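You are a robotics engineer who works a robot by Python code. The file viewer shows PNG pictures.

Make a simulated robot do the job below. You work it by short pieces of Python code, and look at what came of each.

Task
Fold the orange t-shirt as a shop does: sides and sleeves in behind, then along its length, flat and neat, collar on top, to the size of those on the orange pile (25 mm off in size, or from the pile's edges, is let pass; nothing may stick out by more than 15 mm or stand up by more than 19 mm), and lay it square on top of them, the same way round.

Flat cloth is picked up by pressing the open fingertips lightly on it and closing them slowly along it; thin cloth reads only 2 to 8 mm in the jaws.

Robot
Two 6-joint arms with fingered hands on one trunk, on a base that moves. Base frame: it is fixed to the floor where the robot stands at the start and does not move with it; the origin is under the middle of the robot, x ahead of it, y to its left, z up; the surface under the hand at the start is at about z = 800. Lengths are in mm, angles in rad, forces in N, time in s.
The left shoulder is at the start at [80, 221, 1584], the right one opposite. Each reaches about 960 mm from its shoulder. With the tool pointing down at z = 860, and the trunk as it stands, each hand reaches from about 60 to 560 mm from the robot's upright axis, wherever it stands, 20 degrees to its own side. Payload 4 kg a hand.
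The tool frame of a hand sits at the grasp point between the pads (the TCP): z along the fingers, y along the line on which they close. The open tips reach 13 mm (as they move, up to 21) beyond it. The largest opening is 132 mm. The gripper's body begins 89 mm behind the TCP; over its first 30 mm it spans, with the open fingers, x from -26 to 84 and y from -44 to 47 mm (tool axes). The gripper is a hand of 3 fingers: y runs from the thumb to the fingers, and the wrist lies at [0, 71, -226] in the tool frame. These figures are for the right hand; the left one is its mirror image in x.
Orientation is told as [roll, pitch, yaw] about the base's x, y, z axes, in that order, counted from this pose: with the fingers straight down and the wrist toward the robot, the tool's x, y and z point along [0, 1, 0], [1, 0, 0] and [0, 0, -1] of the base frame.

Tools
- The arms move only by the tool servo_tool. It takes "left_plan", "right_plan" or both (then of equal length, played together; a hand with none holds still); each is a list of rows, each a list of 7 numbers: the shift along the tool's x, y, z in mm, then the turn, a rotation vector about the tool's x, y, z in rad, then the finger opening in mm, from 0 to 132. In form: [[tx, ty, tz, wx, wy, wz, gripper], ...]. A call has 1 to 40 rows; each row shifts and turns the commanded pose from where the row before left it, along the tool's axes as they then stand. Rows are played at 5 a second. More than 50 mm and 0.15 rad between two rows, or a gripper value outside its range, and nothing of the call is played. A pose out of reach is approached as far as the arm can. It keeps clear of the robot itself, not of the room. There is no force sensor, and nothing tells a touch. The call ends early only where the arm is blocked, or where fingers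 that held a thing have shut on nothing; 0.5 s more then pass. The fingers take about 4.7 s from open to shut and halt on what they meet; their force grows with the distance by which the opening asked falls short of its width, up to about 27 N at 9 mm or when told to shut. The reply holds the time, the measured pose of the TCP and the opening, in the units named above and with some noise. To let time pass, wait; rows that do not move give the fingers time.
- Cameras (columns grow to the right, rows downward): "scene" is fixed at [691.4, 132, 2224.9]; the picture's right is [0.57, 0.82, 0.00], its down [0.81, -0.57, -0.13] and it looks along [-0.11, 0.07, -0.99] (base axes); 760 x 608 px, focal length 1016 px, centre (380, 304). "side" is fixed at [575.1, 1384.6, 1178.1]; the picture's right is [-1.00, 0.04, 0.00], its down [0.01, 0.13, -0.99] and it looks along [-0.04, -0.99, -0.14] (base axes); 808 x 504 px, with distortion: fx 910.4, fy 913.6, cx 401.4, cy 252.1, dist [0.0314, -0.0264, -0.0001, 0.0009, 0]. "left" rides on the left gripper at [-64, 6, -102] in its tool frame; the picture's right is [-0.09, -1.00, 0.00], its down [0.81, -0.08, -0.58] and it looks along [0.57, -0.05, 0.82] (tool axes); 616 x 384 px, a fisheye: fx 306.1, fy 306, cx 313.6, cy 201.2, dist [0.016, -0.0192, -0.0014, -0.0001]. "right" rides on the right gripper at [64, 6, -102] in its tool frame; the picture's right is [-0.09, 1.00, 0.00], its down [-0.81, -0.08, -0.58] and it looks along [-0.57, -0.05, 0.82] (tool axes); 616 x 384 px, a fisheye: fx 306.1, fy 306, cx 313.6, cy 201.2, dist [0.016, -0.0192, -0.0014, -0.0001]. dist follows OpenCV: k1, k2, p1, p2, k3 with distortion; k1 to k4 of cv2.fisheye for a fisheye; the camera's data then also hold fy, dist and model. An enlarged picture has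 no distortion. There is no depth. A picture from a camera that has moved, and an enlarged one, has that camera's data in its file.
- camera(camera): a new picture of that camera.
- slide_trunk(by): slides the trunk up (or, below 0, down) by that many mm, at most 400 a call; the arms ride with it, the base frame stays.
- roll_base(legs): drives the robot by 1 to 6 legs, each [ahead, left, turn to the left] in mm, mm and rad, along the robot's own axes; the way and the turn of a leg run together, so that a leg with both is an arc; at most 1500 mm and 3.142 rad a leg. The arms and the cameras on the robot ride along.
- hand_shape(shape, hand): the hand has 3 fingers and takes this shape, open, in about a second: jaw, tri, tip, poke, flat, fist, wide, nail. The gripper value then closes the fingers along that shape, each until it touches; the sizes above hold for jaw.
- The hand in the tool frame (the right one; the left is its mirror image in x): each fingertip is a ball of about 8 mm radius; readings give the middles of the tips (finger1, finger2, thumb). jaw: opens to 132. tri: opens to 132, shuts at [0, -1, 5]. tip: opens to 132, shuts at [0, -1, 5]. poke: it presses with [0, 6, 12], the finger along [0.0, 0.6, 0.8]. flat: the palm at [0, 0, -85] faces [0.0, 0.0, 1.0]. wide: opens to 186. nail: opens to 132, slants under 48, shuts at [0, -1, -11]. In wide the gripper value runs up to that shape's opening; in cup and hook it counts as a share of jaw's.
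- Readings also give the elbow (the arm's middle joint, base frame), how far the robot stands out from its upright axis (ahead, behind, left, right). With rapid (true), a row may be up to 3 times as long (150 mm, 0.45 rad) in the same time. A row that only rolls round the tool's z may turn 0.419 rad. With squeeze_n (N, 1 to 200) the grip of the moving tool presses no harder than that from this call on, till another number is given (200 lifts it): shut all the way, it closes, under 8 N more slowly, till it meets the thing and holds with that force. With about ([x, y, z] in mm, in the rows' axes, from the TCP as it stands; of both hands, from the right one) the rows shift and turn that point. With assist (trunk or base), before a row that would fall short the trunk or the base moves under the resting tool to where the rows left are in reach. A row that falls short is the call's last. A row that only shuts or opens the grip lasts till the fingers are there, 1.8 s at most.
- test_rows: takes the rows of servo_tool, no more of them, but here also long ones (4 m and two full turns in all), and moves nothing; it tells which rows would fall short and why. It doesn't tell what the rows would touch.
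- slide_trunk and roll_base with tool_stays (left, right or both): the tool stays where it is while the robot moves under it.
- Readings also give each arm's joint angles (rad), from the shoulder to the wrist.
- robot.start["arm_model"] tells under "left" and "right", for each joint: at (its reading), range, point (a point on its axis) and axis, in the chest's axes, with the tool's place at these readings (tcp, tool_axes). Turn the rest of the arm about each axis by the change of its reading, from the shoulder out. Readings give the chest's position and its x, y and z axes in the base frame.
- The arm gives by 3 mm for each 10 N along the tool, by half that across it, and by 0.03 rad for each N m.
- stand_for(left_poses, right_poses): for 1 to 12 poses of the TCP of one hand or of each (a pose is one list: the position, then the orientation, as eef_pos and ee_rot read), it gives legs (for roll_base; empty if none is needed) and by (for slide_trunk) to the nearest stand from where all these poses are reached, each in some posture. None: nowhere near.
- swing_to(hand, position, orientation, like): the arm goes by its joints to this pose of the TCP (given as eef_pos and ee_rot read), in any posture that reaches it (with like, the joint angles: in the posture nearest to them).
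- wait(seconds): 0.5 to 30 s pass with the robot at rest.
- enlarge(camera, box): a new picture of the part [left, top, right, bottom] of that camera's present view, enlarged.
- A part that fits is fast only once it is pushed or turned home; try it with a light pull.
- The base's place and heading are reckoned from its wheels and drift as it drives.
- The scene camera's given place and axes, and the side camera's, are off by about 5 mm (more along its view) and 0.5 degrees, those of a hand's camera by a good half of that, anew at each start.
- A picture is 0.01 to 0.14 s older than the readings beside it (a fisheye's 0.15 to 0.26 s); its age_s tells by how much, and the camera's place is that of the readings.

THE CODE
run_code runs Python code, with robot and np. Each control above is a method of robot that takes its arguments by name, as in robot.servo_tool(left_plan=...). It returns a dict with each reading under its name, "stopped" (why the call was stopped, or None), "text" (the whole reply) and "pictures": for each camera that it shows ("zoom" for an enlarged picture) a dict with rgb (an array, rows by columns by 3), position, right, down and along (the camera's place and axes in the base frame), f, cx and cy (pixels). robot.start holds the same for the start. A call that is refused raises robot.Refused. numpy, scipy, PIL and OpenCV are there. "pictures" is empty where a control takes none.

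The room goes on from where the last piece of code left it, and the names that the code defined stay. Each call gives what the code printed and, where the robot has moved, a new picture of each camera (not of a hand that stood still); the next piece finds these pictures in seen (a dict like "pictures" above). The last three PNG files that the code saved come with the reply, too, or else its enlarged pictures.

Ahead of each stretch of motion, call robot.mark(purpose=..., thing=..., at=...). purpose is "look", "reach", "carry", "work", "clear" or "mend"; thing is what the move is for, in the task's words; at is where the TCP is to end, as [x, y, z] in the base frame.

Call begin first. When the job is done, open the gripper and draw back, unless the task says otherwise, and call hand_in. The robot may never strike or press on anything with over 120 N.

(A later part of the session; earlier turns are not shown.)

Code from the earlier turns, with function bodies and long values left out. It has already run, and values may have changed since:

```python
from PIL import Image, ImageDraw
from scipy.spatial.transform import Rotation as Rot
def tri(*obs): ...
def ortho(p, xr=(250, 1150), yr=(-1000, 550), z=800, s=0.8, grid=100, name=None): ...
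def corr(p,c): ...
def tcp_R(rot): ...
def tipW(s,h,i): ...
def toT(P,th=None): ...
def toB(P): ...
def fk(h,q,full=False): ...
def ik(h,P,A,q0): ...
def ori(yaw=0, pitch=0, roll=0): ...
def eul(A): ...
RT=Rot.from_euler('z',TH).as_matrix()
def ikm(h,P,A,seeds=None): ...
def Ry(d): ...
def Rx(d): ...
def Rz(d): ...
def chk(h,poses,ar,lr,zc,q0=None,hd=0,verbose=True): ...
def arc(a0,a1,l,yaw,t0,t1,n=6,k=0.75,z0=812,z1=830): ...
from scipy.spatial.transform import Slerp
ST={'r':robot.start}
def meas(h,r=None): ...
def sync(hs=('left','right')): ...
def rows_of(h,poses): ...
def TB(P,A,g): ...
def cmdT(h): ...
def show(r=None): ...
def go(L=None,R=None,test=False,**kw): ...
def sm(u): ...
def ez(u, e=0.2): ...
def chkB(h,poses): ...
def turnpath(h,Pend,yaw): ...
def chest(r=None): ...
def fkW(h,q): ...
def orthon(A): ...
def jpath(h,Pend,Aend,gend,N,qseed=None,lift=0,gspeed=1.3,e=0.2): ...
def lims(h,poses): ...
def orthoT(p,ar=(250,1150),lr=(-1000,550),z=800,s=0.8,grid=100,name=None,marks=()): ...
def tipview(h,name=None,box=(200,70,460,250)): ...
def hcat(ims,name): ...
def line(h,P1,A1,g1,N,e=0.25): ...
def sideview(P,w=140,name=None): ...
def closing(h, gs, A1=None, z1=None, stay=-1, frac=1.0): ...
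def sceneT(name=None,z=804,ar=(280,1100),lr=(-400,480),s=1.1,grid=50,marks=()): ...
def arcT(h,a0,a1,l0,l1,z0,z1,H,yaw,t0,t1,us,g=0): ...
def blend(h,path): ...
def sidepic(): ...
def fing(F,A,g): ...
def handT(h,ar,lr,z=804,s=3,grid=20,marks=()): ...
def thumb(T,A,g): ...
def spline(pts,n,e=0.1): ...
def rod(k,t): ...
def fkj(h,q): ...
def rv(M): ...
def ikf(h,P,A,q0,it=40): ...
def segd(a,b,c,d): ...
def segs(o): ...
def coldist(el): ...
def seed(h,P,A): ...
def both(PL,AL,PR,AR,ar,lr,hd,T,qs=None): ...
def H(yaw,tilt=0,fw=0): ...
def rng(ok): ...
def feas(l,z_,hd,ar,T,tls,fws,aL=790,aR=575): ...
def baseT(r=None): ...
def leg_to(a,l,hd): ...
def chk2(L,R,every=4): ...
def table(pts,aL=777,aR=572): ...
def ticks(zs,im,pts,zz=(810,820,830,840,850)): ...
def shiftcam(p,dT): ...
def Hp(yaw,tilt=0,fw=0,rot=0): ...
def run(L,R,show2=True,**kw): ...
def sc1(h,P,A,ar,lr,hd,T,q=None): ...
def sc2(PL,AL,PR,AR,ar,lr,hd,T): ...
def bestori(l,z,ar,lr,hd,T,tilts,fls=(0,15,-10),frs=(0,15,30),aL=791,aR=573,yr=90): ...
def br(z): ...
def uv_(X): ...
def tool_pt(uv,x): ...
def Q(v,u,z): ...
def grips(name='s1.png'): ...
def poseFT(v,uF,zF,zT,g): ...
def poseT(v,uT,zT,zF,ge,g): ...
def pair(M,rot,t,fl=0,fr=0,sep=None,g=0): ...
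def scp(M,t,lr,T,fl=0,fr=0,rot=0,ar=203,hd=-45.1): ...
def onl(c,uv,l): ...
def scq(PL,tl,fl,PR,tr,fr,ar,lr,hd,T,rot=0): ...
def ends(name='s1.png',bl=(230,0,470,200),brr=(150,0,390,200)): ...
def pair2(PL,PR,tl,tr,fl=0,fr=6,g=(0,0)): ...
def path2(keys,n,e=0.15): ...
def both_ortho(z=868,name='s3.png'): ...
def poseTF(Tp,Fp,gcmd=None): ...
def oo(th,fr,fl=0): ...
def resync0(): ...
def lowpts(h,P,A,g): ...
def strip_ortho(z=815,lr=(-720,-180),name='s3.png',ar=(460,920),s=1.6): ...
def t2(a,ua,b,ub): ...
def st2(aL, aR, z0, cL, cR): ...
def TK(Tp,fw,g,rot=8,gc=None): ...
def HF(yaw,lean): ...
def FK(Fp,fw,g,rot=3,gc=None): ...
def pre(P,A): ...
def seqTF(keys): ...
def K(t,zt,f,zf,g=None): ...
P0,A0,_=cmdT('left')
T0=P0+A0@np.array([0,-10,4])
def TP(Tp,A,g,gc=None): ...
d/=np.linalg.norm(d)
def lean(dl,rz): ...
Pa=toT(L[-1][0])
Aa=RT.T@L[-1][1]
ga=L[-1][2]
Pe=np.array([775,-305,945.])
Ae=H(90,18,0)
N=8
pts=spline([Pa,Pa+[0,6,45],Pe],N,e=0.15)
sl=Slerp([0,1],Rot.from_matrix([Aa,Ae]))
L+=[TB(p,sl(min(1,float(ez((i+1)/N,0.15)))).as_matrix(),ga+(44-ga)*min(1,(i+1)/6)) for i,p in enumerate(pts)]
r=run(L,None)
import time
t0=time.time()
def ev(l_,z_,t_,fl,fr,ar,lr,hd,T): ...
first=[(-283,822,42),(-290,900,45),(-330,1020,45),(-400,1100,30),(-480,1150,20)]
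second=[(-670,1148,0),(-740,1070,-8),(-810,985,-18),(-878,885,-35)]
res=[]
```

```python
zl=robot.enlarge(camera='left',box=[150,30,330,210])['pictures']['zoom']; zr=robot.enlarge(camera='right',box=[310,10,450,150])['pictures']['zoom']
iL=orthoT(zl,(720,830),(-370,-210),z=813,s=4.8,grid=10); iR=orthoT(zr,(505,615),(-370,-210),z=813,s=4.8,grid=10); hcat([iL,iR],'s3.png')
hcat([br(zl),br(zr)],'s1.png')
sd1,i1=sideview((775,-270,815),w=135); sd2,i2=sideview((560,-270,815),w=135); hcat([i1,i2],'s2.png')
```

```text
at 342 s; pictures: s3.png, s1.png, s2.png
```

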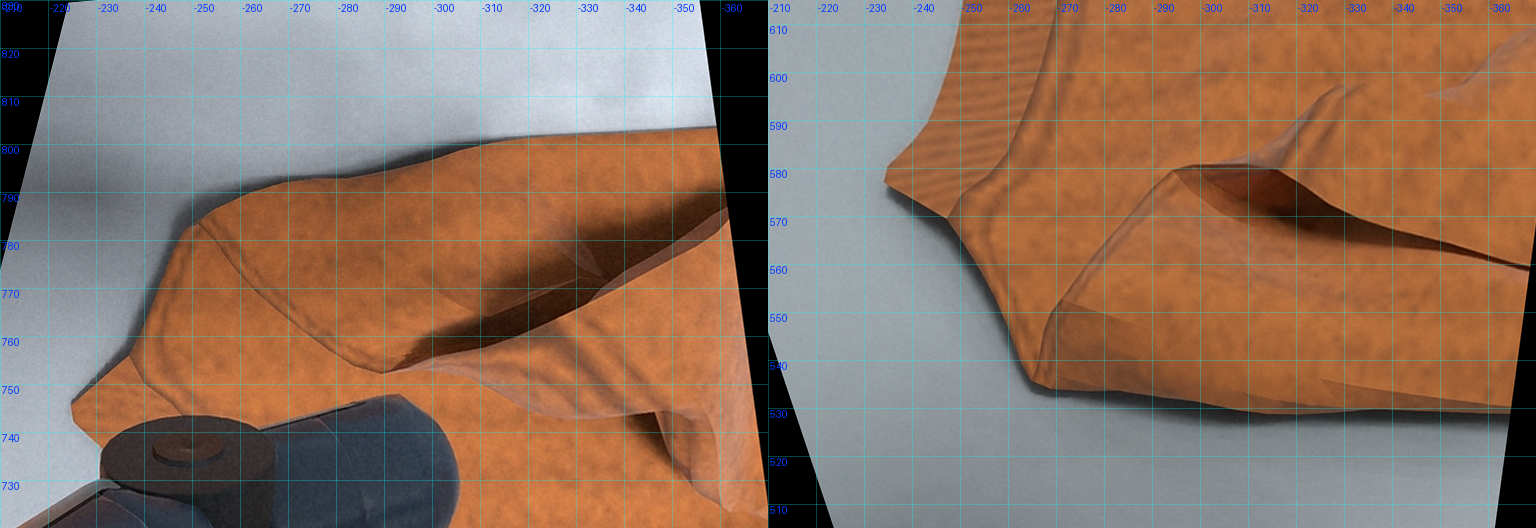

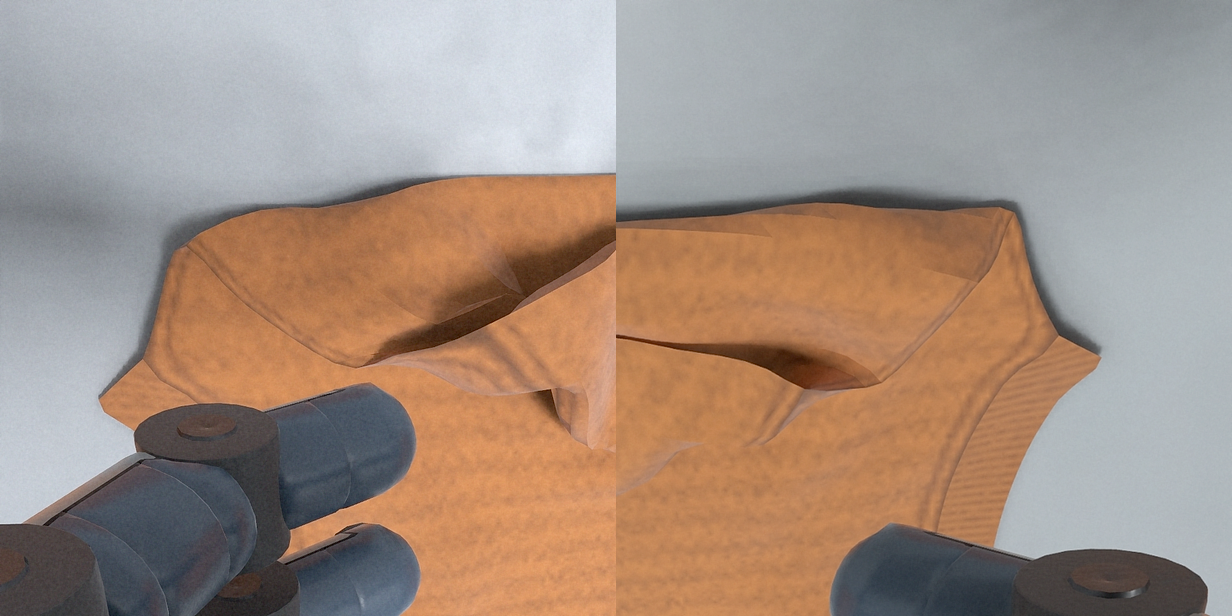

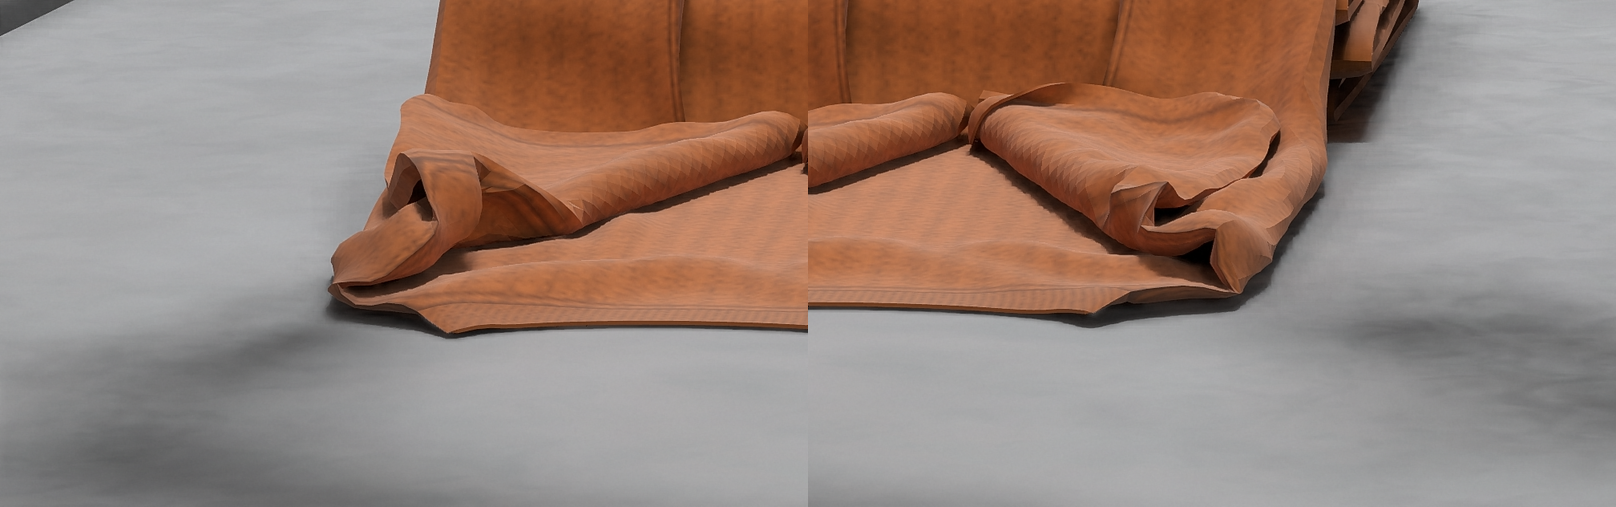

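```python
TL,FL=np.array([776,-283,819.]),np.array([776,-228,809.8]); TR,FR=np.array([551,-295,819.]),np.array([551,-238,809.8])
def appr(h,T,F,N):
    p=poseTF(T+[0,2,22],F+[0,4,14]); o=line(h,toT(p[0]),RT.T@p[1],p[2],N,e=0.3)
    return o+seqTF([(T+[0,1,11],F+[0,2,6]),(T+[0,0,4],F+[0,0.5,1.5]),(T,F)])
L=appr('left',TL,FL,8); R=appr('right',TR,FR,8)
robot.mark(purpose='reach',thing='orange t-shirt, both shoulders',at=R[-1][0].tolist())
chk2(L,R,every=3)
r=run(L,R,show2=False,squeeze_n=12)
if r:
    z1,i1=tipview('left',box=(180,50,450,290)); z2,i2=tipview('right',box=(170,50,440,290)); hcat([i1,i2],'s1.png')
    sd1,i1=sideview((775,-270,825),w=135); sd2,i2=sideview((560,-270,825),w=135); hcat([i1,i2],'s2.png')
    for h in ('left','right'): print([toT(tipW(ST['r'],h,i)).round(1) for i in range(3)])
```

```text
2 sc 2.4 dd 209 cd 170 [ 775. -288.  910.] [ 0.3   0.1   0.    1.6   0.9  -1.24  1.96] [ 520. -318.  951.] [-0.91  0.03  0.    1.84 -0.86 -1.72 -1.57]
4 sc -0.1 dd 149 cd 181 [ 776. -268.  871.] [ 0.34  0.09  0.    1.51  0.93 -1.21  1.86] [ 536. -289.  891.] [-1.01  0.14  0.    1.52 -0.91 -1.73 -1.44]
5 sc -1.0 dd 125 cd 191 [ 776. -259.  853.] [ 0.36  0.08  0.    1.46  0.94 -1.2   1.8 ] [ 544. -274.  862.] [-1.04  0.22  0.    1.33 -0.92 -1.73 -1.37]
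6 sc -1.5 dd 113 cd 198 [ 776. -253.  841.] [ 0.37  0.08  0.    1.43  0.95 -1.19  1.77] [ 549. -265.  843.] [-1.06  0.28  0.    1.19 -0.93 -1.72 -1.32]
7 sc -1.6 dd 111 cd 201 [ 776. -251.  837.] [ 0.37  0.08  0.    1.42  0.96 -1.18  1.76] [ 551. -262.  837.] [-1.07  0.3   0.    1.14 -0.93 -1.72 -1.3 ]
8 sc -1.4 dd 116 cd 203 [ 776. -252.  827.] [ 0.35  0.1   0.    1.39  0.91 -1.17  1.78] [ 551. -264.  827.] [-1.05  0.29  0.    1.13 -0.89 -1.68 -1.3 ]
9 sc -1.2 dd 120 cd 204 [ 776. -254.  821.] [ 0.33  0.11  0.    1.37  0.86 -1.16  1.8 ] [ 551. -265.  821.] [-1.03  0.29  0.    1.14 -0.85 -1.66 -1.31]
10 sc -1.1 dd 123 cd 205 [ 776. -254.  819.] [ 0.31  0.12  0.    1.36  0.81 -1.15  1.84] [ 551. -265.  819.] [-1.01  0.28  0.    1.15 -0.82 -1.64 -1.32]
worst -1.58 [(np.float64(21.7), np.float64(0.045), 'zmin', np.float64(819.0)), (np.float64(34.5), np.float64(0.066), 'zmin', np.float64(819.0))]
t 344.6 stopped None base [179.8, -85.0, -0.971] chest [185.8, -86.8, 1465.5]
left T [ 776.1 -254.8  819.1] cmd [ 776.  -254.3  818.7] rpy [-0.3  8.8 89.8] dA 0.006 g 38.5 tips [[-11.5, 27.4, 6.3], [12.0, 28.1, 6.6], [0.1, -29.1, 3.6]] q [0.304, 0.099, 0.0, 1.395, 0.812, -1.152, 1.845]
right T [ 550.6 -266.3  818.7] cmd [ 551.  -265.4  818.7] rpy [-0.2  8.5 90.1] dA 0.004 g 40.7 tips [[11.8, 29.2, 4.9], [-12.6, 29.9, 4.7], [0.2, -29.6, 3.7]] q [-1.016, 0.253, 0.0, 1.194, -0.824, -1.646, -1.33]
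[array([ 787.7, -228.8,  808.7]), array([ 764.2, -228.1,  808.2]), array([ 775.9, -284.2,  820. ])]
[array([ 538.8, -238.1,  809.5]), array([ 563.2, -237.4,  809.7]), array([ 550.5, -296.1,  819.4])]
at 345 s; pictures: scene, right, left, side, s1.png, s2.png
```

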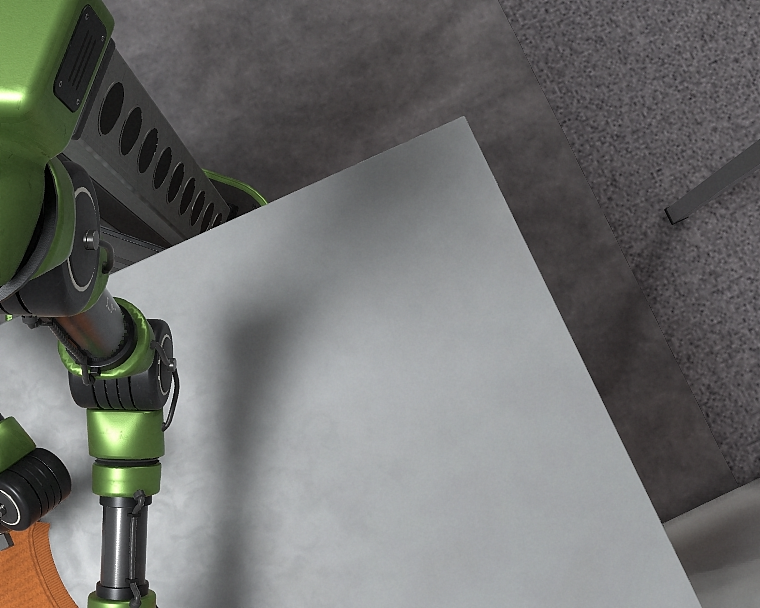

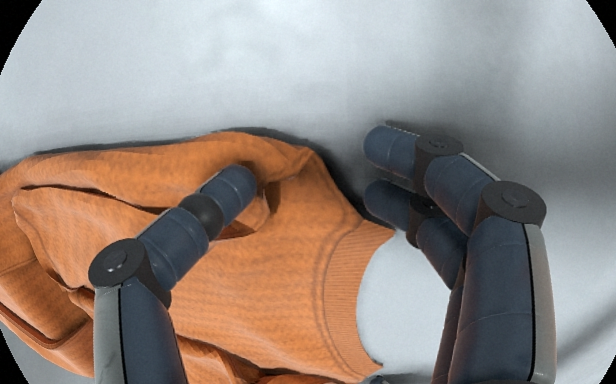

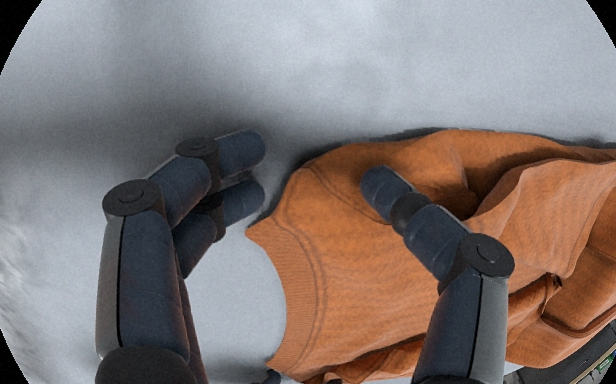

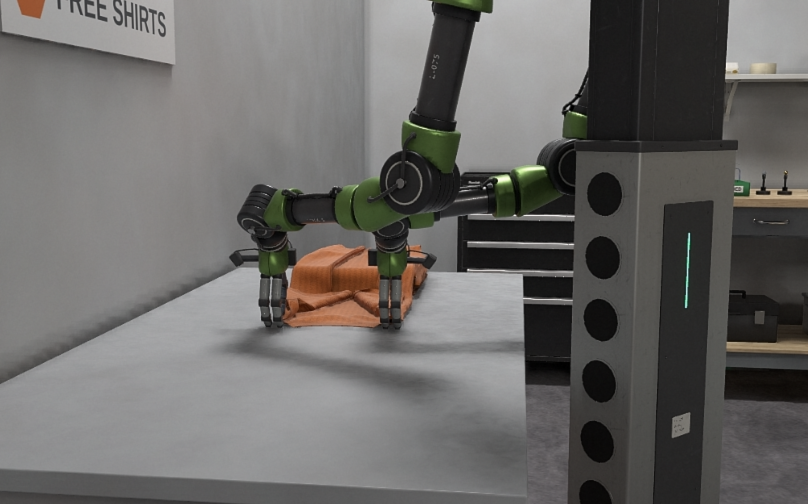

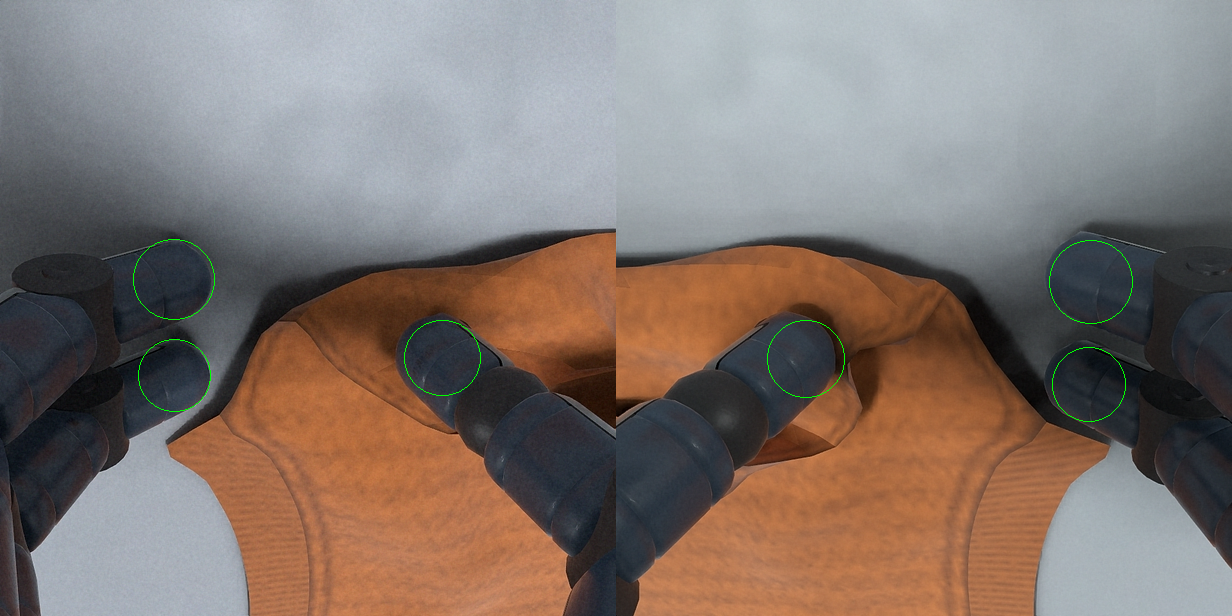

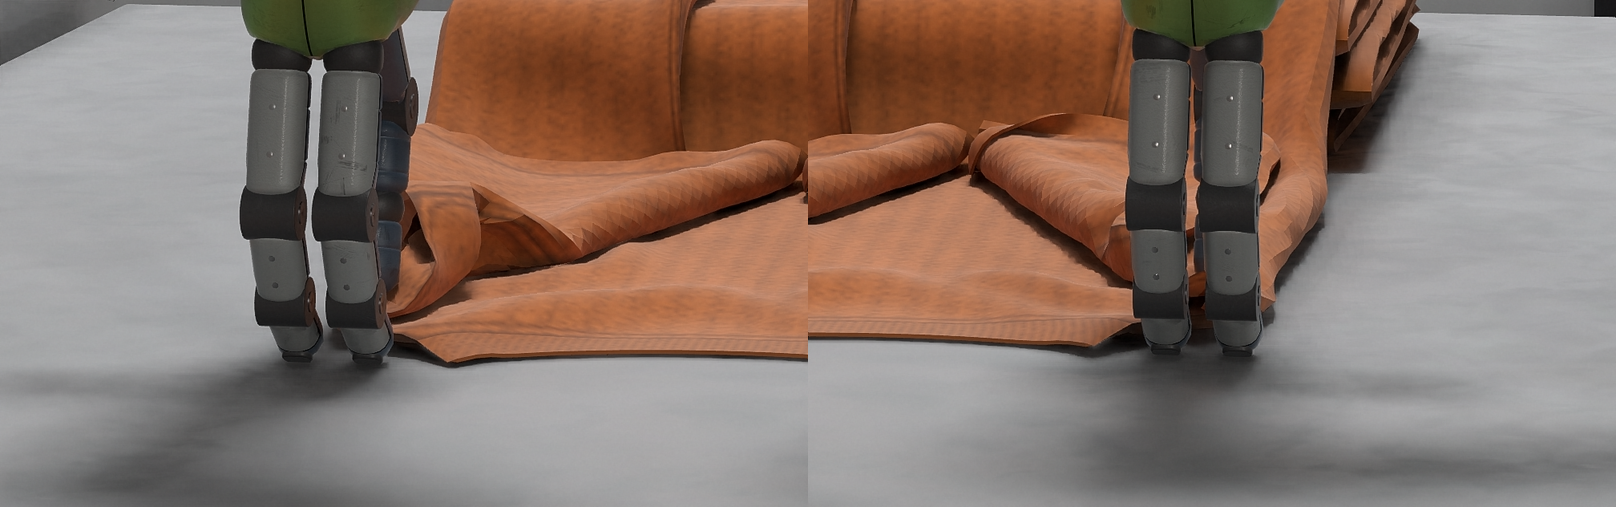

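```python
L=seqTF([((775.5,-283,818),(775,-232,808.8)),((775,-283,817.5),(774,-236,808.6)),((774.5,-283,817.5),(773.5,-240,808.6)),((774,-283,817.5),(773,-244,808.6)),((774,-283,817.5),(773,-248,808.6))])
R=seqTF([((551,-295,818),(551,-243,808.6)),((551,-295,817.5),(551,-247.5,808.2)),((551,-295,817.5),(551,-252,808.2)),((551,-295,817.5),(551,-256,808.2)),((551,-295,817.5),(551,-260,808.2))])
robot.mark(purpose='reach',thing='orange t-shirt, both shoulders',at=R[-1][0].tolist())
r=run(L,R,show2=False)
if r:
    z1,i1=tipview('left',box=(200,70,430,270)); z2,i2=tipview('right',box=(190,70,420,270)); hcat([i1,i2],'s1.png')
    sd1,i1=sideview((775,-270,825),w=135); sd2,i2=sideview((560,-270,825),w=135); hcat([i1,i2],'s2.png')
    for h in ('left','right'): print([toT(tipW(ST['r'],h,i)).round(1) for i in range(3)])
```

```text
t 346.2 stopped None base [179.9, -85.0, -0.971] chest [186.0, -86.8, 1465.5]
left T [ 773.4 -264.6  817. ] cmd [ 773.5 -264.   817.2] rpy [-0.  12.6 91.7] dA 0.006 g 14.4 tips [[-12.1, 9.9, 3.4], [12.6, 10.8, 3.4], [0.6, -8.4, 0.9]] q [0.305, 0.086, 0.0, 1.384, 0.885, -1.098, 1.819]
right T [ 550.2 -276.7  816.2] cmd [ 551. -276.  817.] rpy [ 0.  13.2 90.1] dA 0.007 g 15.2 tips [[12.3, 10.7, 2.6], [-12.6, 11.5, 3.5], [-0.1, -10.9, 0.5]] q [-1.03, 0.267, 0.0, 1.138, -0.899, -1.653, -1.297]
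[array([ 785.2, -255.3,  811.5]), array([ 760.5, -255.2,  811.3]), array([ 773., -273.,  818.])]
[array([ 537.8, -266.9,  811.2]), array([ 562.7, -266.3,  810.2]), array([ 550.3, -287.4,  818.2])]
at 347 s; pictures: scene, right, left, side, s1.png, s2.png
```

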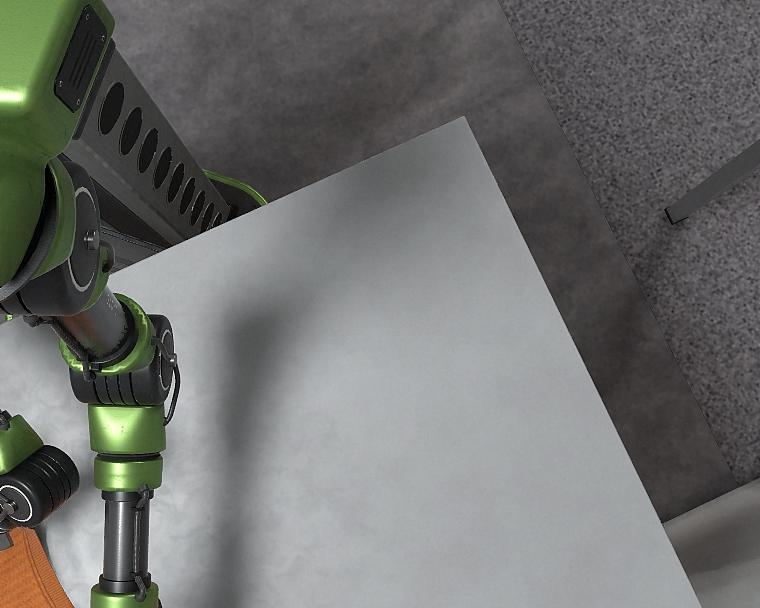

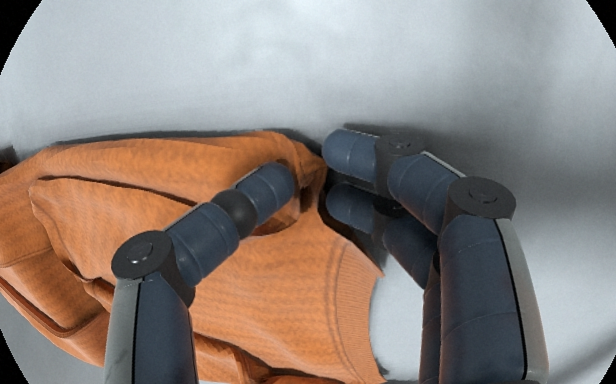

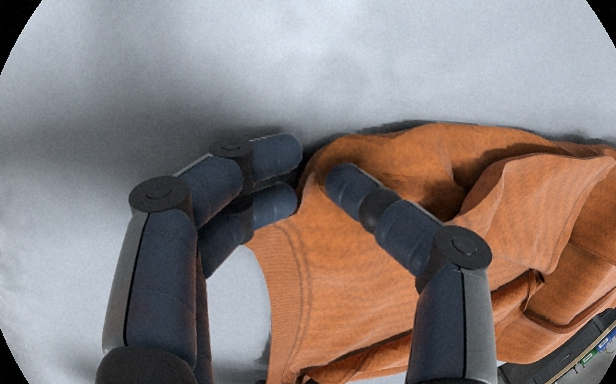

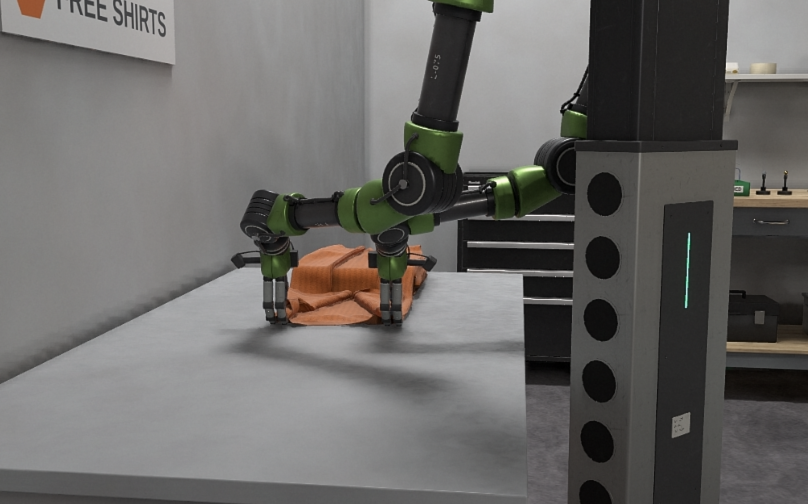

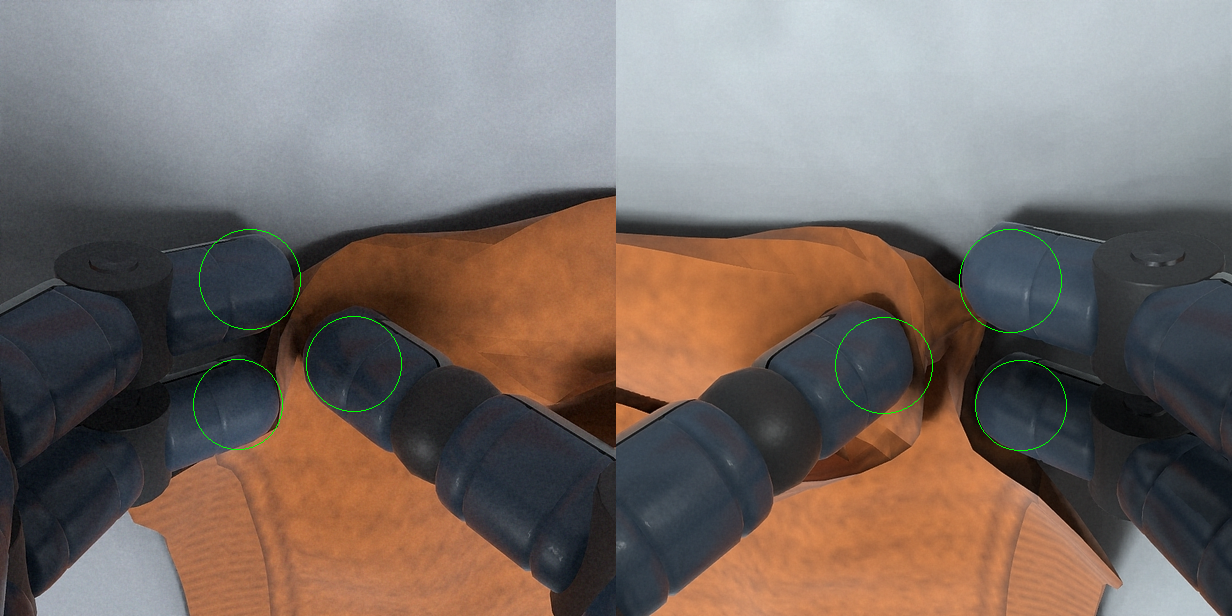

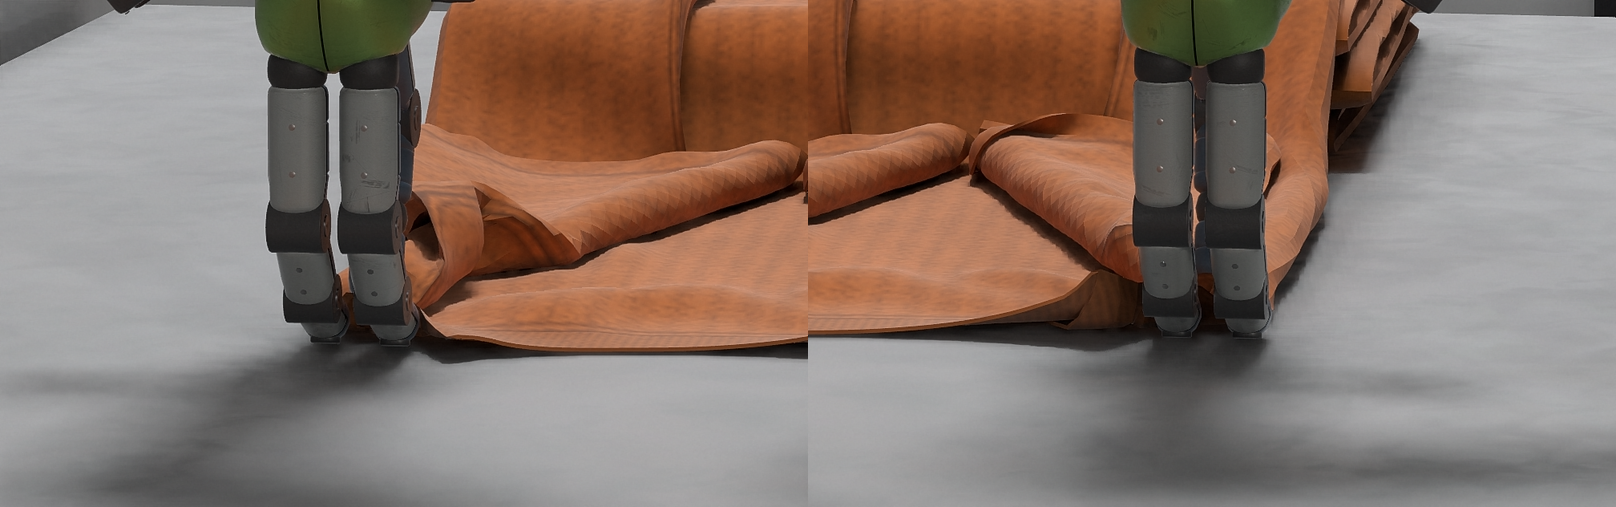

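```python
zl=robot.enlarge(camera='left',box=[240,100,380,250]); zr=robot.enlarge(camera='right',box=[240,100,380,250])
print(zr['text'][:900])
def brr(z,gm=0.55): return Image.fromarray(np.clip(255*(z['rgb']/255.)**gm,0,255).astype(np.uint8))
hcat([brr(zl['pictures']['zoom']),brr(zr['pictures']['zoom'])],'s1.png')
```

```text
3.92 times; it has an f, cx and cy of its own
at 347 s; pictures: s1.png
```

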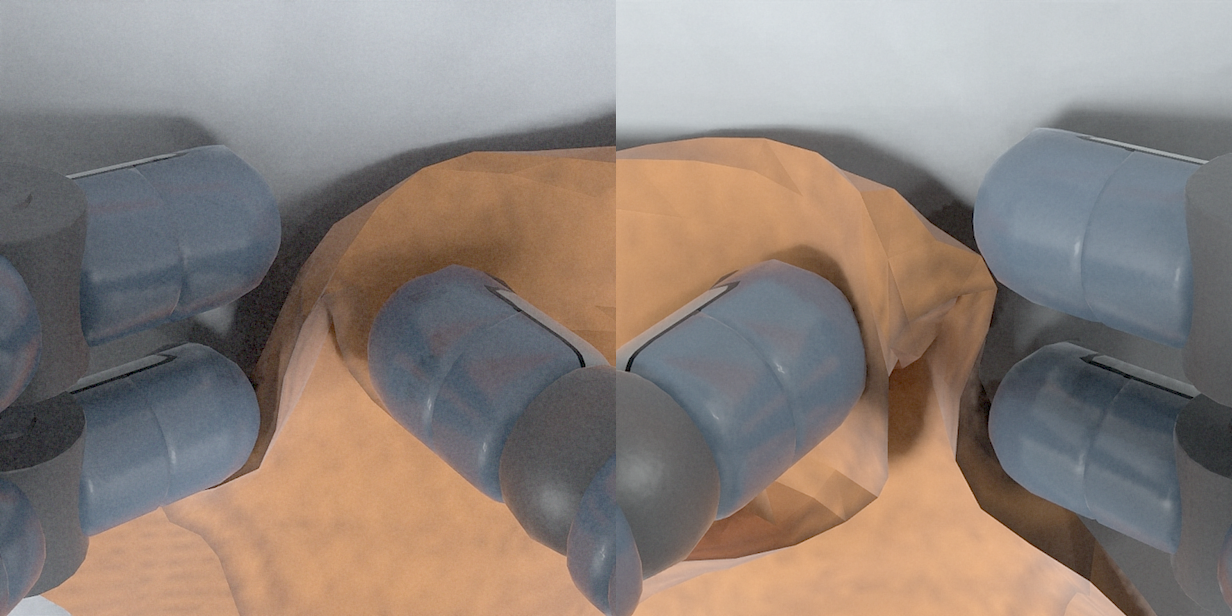

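```python
PL,AL,_=cmdT('left'); PR,AR,_=cmdT('right')
L=[TB(PL+[0,-1.5,-0.5],H(90,15,0),10),TB(PL+[0,-3,-1],H(90,17,0),0),TB(PL+[0,-3,-1],H(90,17,0),0)]
R=[TB(PR+[0,-1.5,-0.5],H(90,15,0),10),TB(PR+[0,-3,-1],H(90,17,0),0),TB(PR+[0,-3,-1],H(90,17,0),0)]
r=run(L,R,show2=False,squeeze_n=12)
if r:
    zl=robot.enlarge(camera='left',box=[220,80,400,270])['pictures']['zoom']; zr=robot.enlarge(camera='right',box=[220,80,400,270])['pictures']['zoom']
    hcat([brr(zl,0.65),brr(zr,0.65)],'s1.png')
    sd1,i1=sideview((670,-270,825),w=200,name='s2.png')
    for h in ('left','right'): print([toT(tipW(ST['r'],h,i)).round(1) for i in range(3)])
```

```text
t 348.2 stopped None base [179.8, -85.0, -0.971] chest [186.0, -86.7, 1465.5]
left T [ 773.9 -267.4  815.9] cmd [ 773.5 -267.   816.2] rpy [ 0.  16.7 90.1] dA 0.006 g 9.2 tips [[-11.9, 8.3, 2.9], [12.0, 6.7, 3.4], [0.2, -6.6, 0.9]] q [0.337, 0.087, 0.0, 1.353, 0.988, -1.112, 1.717]
right T [ 550.8 -279.9  815.8] cmd [ 551. -279.  816.] rpy [-0.1 16.8 90. ] dA 0.004 g 6.7 tips [[12.0, 6.4, 3.3], [-11.8, 8.1, 3.1], [-0.2, -5.6, 1.5]] q [-1.049, 0.284, 0.0, 1.089, -0.953, -1.667, -1.265]
[array([ 785.8, -260.3,  810.7]), array([ 761.9, -262. ,  810.7]), array([ 773.7, -274. ,  816.9])]
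[array([ 538.8, -274.8,  810.8]), array([ 562.6, -273.1,  810.5]), array([ 551. , -285.7,  816. ])]
at 348 s; pictures: scene, right, left, side, s1.png, s2.png
```

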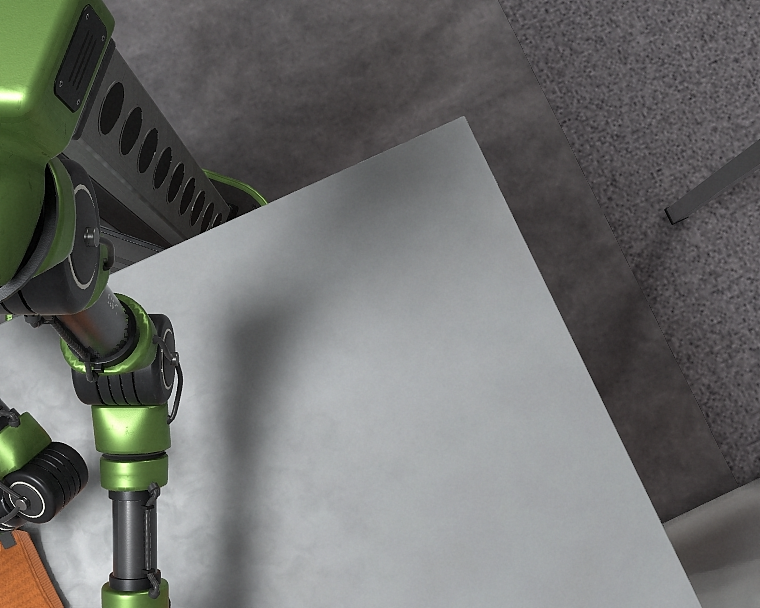

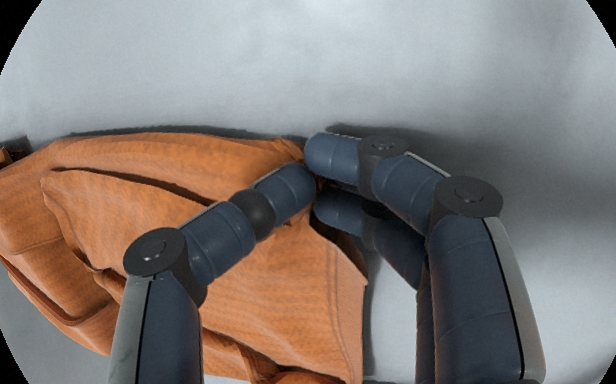

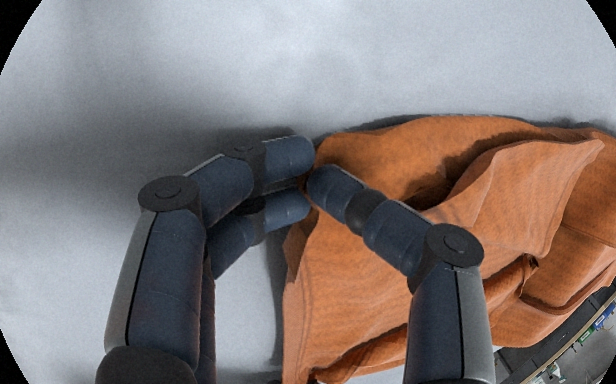

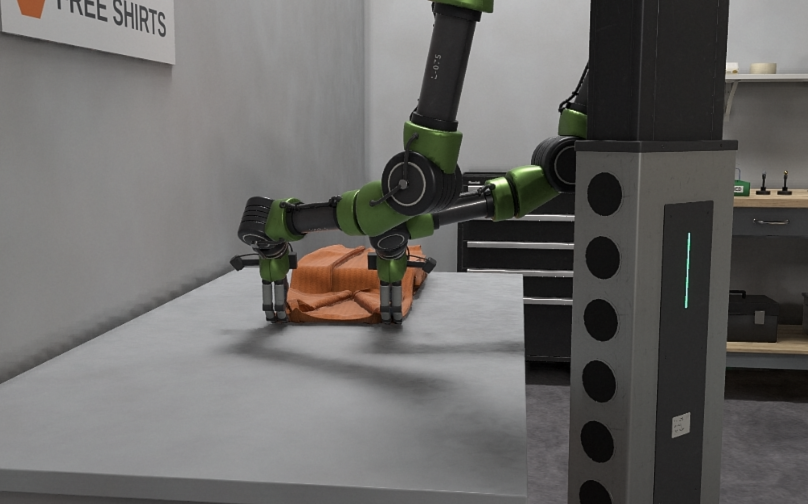

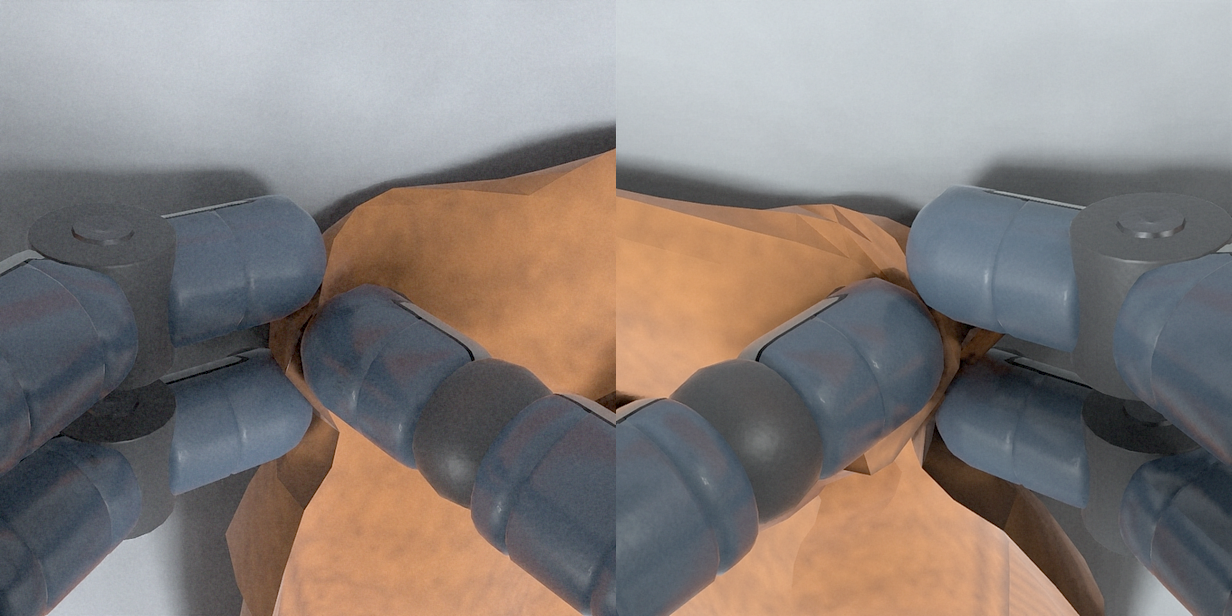

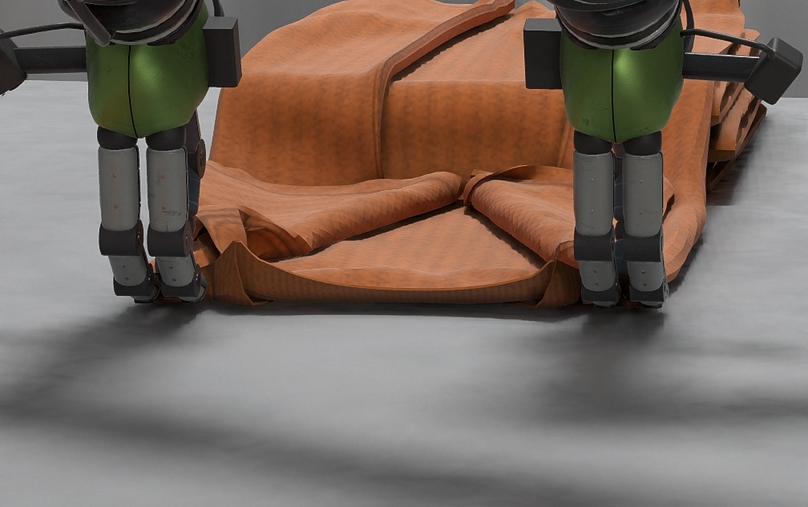

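```python
from scipy.optimize import minimize
def elast(hx,hz,Lh,Lg,th0=None,back=120,ds=8):
    # x toward +l, pile edge at 0, B lies at z=0 for x<0; chain starts at x=-back heading +x
    n=int(round((back+Lh)/ds)); d=(back+Lh)/n
    if th0 is None: th0=np.clip((np.arange(n)*d-back+15)/30,0,1)*np.arctan2(hz,hx)
    def xy(th): return -back+np.cumsum(np.cos(th))*d,np.cumsum(np.sin(th))*d
    def E(th):
        x,z=xy(th); dth=np.diff(np.r_[0,th]); gz=np.where(x<0,0,-np.minimum(52,x*3)); pen=np.minimum(0,z-gz)
        e=0.5*Lg**3*np.sum(dth**2)/d+d*np.sum(z)+20*np.sum(pen**2)+20*((x[-1]-hx)**2+(z[-1]-hz)**2)
        gzv=d+40*pen; gx=np.where((x>=0)&(x<52/3),40*pen*3,0.); gx[-1]+=40*(x[-1]-hx); gzv[-1]+=40*(z[-1]-hz)
        Gx=np.cumsum(gx[::-1])[::-1]; Gz=np.cumsum(gzv[::-1])[::-1]
        g=-Gx*np.sin(th)*d+Gz*np.cos(th)*d+Lg**3/d*(dth-np.r_[dth[1:],0])
        return e,g
    o=minimize(E,th0,jac=True,method='L-BFGS-B',options=dict(maxiter=6000,maxfun=20000,ftol=1e-14,gtol=1e-6)); return o.x,xy(o.x)
im=Image.new('RGB',(1500,760),'white'); dr=ImageDraw.Draw(im)
for k,Lg in enumerate((16,24)):
    th=None
    for hx,hz in ((0,312),(-50,308),(-90,294),(-120,272),(-150,245),(-180,212),(-210,176),(-240,138),(-270,95)):
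        th,(x,z)=elast(hx,hz,324,Lg,th,back=200)
        ia=np.argmax(x); up=z[ia:]; 
        print(Lg,(hx,hz),'apex x %.0f z %.0f'%(x[ia],z[ia]),'max angle %.0f'%np.degrees(th.max()),'top angle %.0f'%np.degrees(th[-1]))
        dr.line([(650+750*k+2*a_,680-2*b_) for a_,b_ in zip(x,z)],fill=(200,60,0),width=1)
    dr.line([(750*k,682),(650+750*k,682),(650+750*k,760)],fill='black')
im.save('s1.png')
```

```text
16 (0, 312) apex x 24 z 20 max angle 103 top angle 92
16 (-50, 308) apex x 14 z 12 max angle 135 top angle 93
16 (-90, 294) apex x -28 z 5 max angle 213 top angle 90
16 (-120, 272) apex x -29 z 6 max angle 210 top angle 90
16 (-150, 245) apex x -29 z 7 max angle 210 top angle 90
16 (-180, 212) apex x -29 z 7 max angle 210 top angle 90
16 (-210, 176) apex x -28 z 5 max angle 211 top angle 90
16 (-240, 138) apex x -22 z 7 max angle 209 top angle 91
16 (-270, 95) apex x -19 z 4 max angle 211 top angle 89
24 (0, 312) apex x 29 z 29 max angle 102 top angle 93
24 (-50, 308) apex x 19 z 19 max angle 124 top angle 95
24 (-90, 294) apex x 9 z 10 max angle 152 top angle 95
24 (-120, 272) apex x -33 z 12 max angle 214 top angle 89
24 (-150, 245) apex x -32 z 11 max angle 212 top angle 90
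24 (-180, 212) apex x -30 z 9 max angle 211 top angle 90
24 (-210, 176) apex x -26 z 13 max angle 211 top angle 90
24 (-240, 138) apex x -24 z 11 max angle 211 top angle 90
24 (-270, 95) apex x -17 z 12 max angle 210 top angle 90
at 348 s; pictures: s1.png
```

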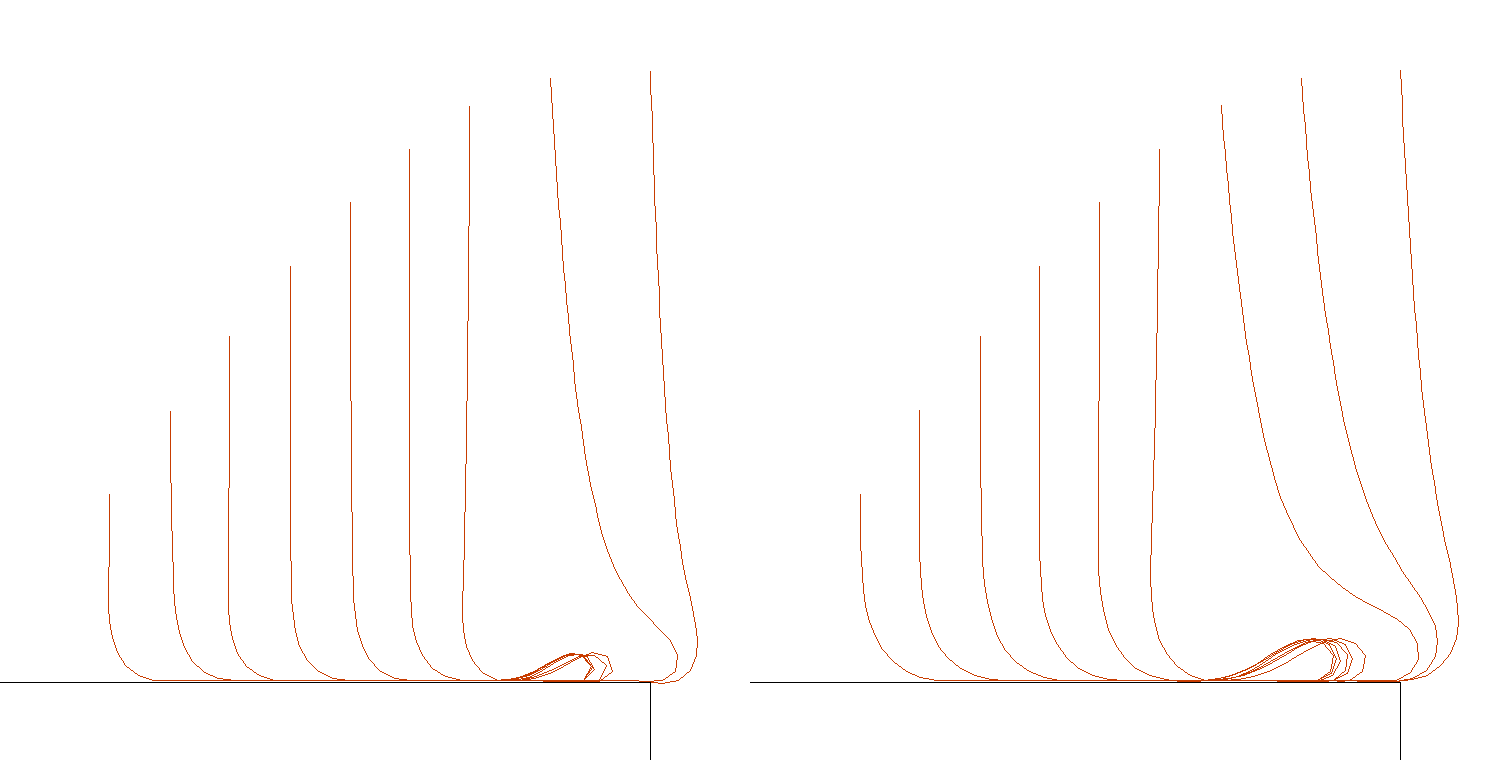

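```python
def ev2(l_,z_,t_,fl,fr,ar,lr,hd,T,dl=4,dz=-11):
    s=scq((776,l_,z_),t_,fl,(552,l_+dl,z_+dz),t_,fr,ar,lr,hd,T); return min(s[1],s[2],(s[3]-115)/20),(round(float(s[1]),1),round(float(s[2]),1),int(s[3]))
for l_,z_ in ((-668,1115),(-690,1092),(-715,1066)):
    print('first',l_,[(t_,ev2(l_,z_,t_,0,8,192,-52,-45.5,1465)[1]) for t_ in (12,20,28)])
res=[]
for lr in (-440,-460,-480):
    for hd in (-55,-60,-66):
        a=max((ev2(-690,1092,t_,0,10,200,lr,hd,1465)+(t_,) for t_ in (12,20,28)),key=lambda x:x[0])
        b=ev2(-882,885,-30,0,0,200,lr,hd,1465,dl=10,dz=0); c=ev2(-882,885,-22,0,0,200,lr,hd,1465,dl=10,dz=0)
        print(lr,hd,a[1:],b[1],c[1])
```

```text
first -668 [(12, (1.0, 5.3, 214)), (20, (4.4, 6.0, 207)), (28, (5.9, 6.8, 202))]
first -690 [(12, (-9.0, 6.1, 0)), (20, (-9.0, 6.8, 0)), (28, (3.1, 7.5, 206))]
first -715 [(12, (-9.0, 7.0, 0)), (20, (-9.0, 7.7, 0)), (28, (-9.0, 8.3, 0))]
-440 -55 ((4.3, 1.0, 146), 20) (-9.0, 5.6, 0) (1.4, 5.7, 187)
-440 -60 ((3.0, 1.2, 148), 12) (-9.0, 5.9, 0) (4.3, 6.1, 182)
-440 -66 ((2.7, 1.5, 129), 12) (3.4, 3.6, 185) (5.2, 5.5, 178)
-460 -55 ((3.9, 0.7, 132), 20) (-9.0, 5.3, 0) (4.0, 5.4, 181)
-460 -60 ((2.7, 0.9, 135), 12) (2.6, 5.9, 186) (5.3, 5.8, 178)
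-460 -66 ((2.4, 1.3, 116), 12) (4.9, 4.7, 180) (5.3, 6.2, 174)
-480 -55 ((2.7, 0.3, 137), 12) (2.2, 5.1, 186) (5.3, 5.1, 177)
-480 -60 ((2.4, 0.6, 121), 12) (4.6, 5.6, 181) (5.4, 5.5, 175)
-480 -66 ((2.0, 1.0, 102), 12) (5.1, 5.6, 177) (5.5, 6.1, 171)
at 348 s; pictures: none, as the robot has not moved
```

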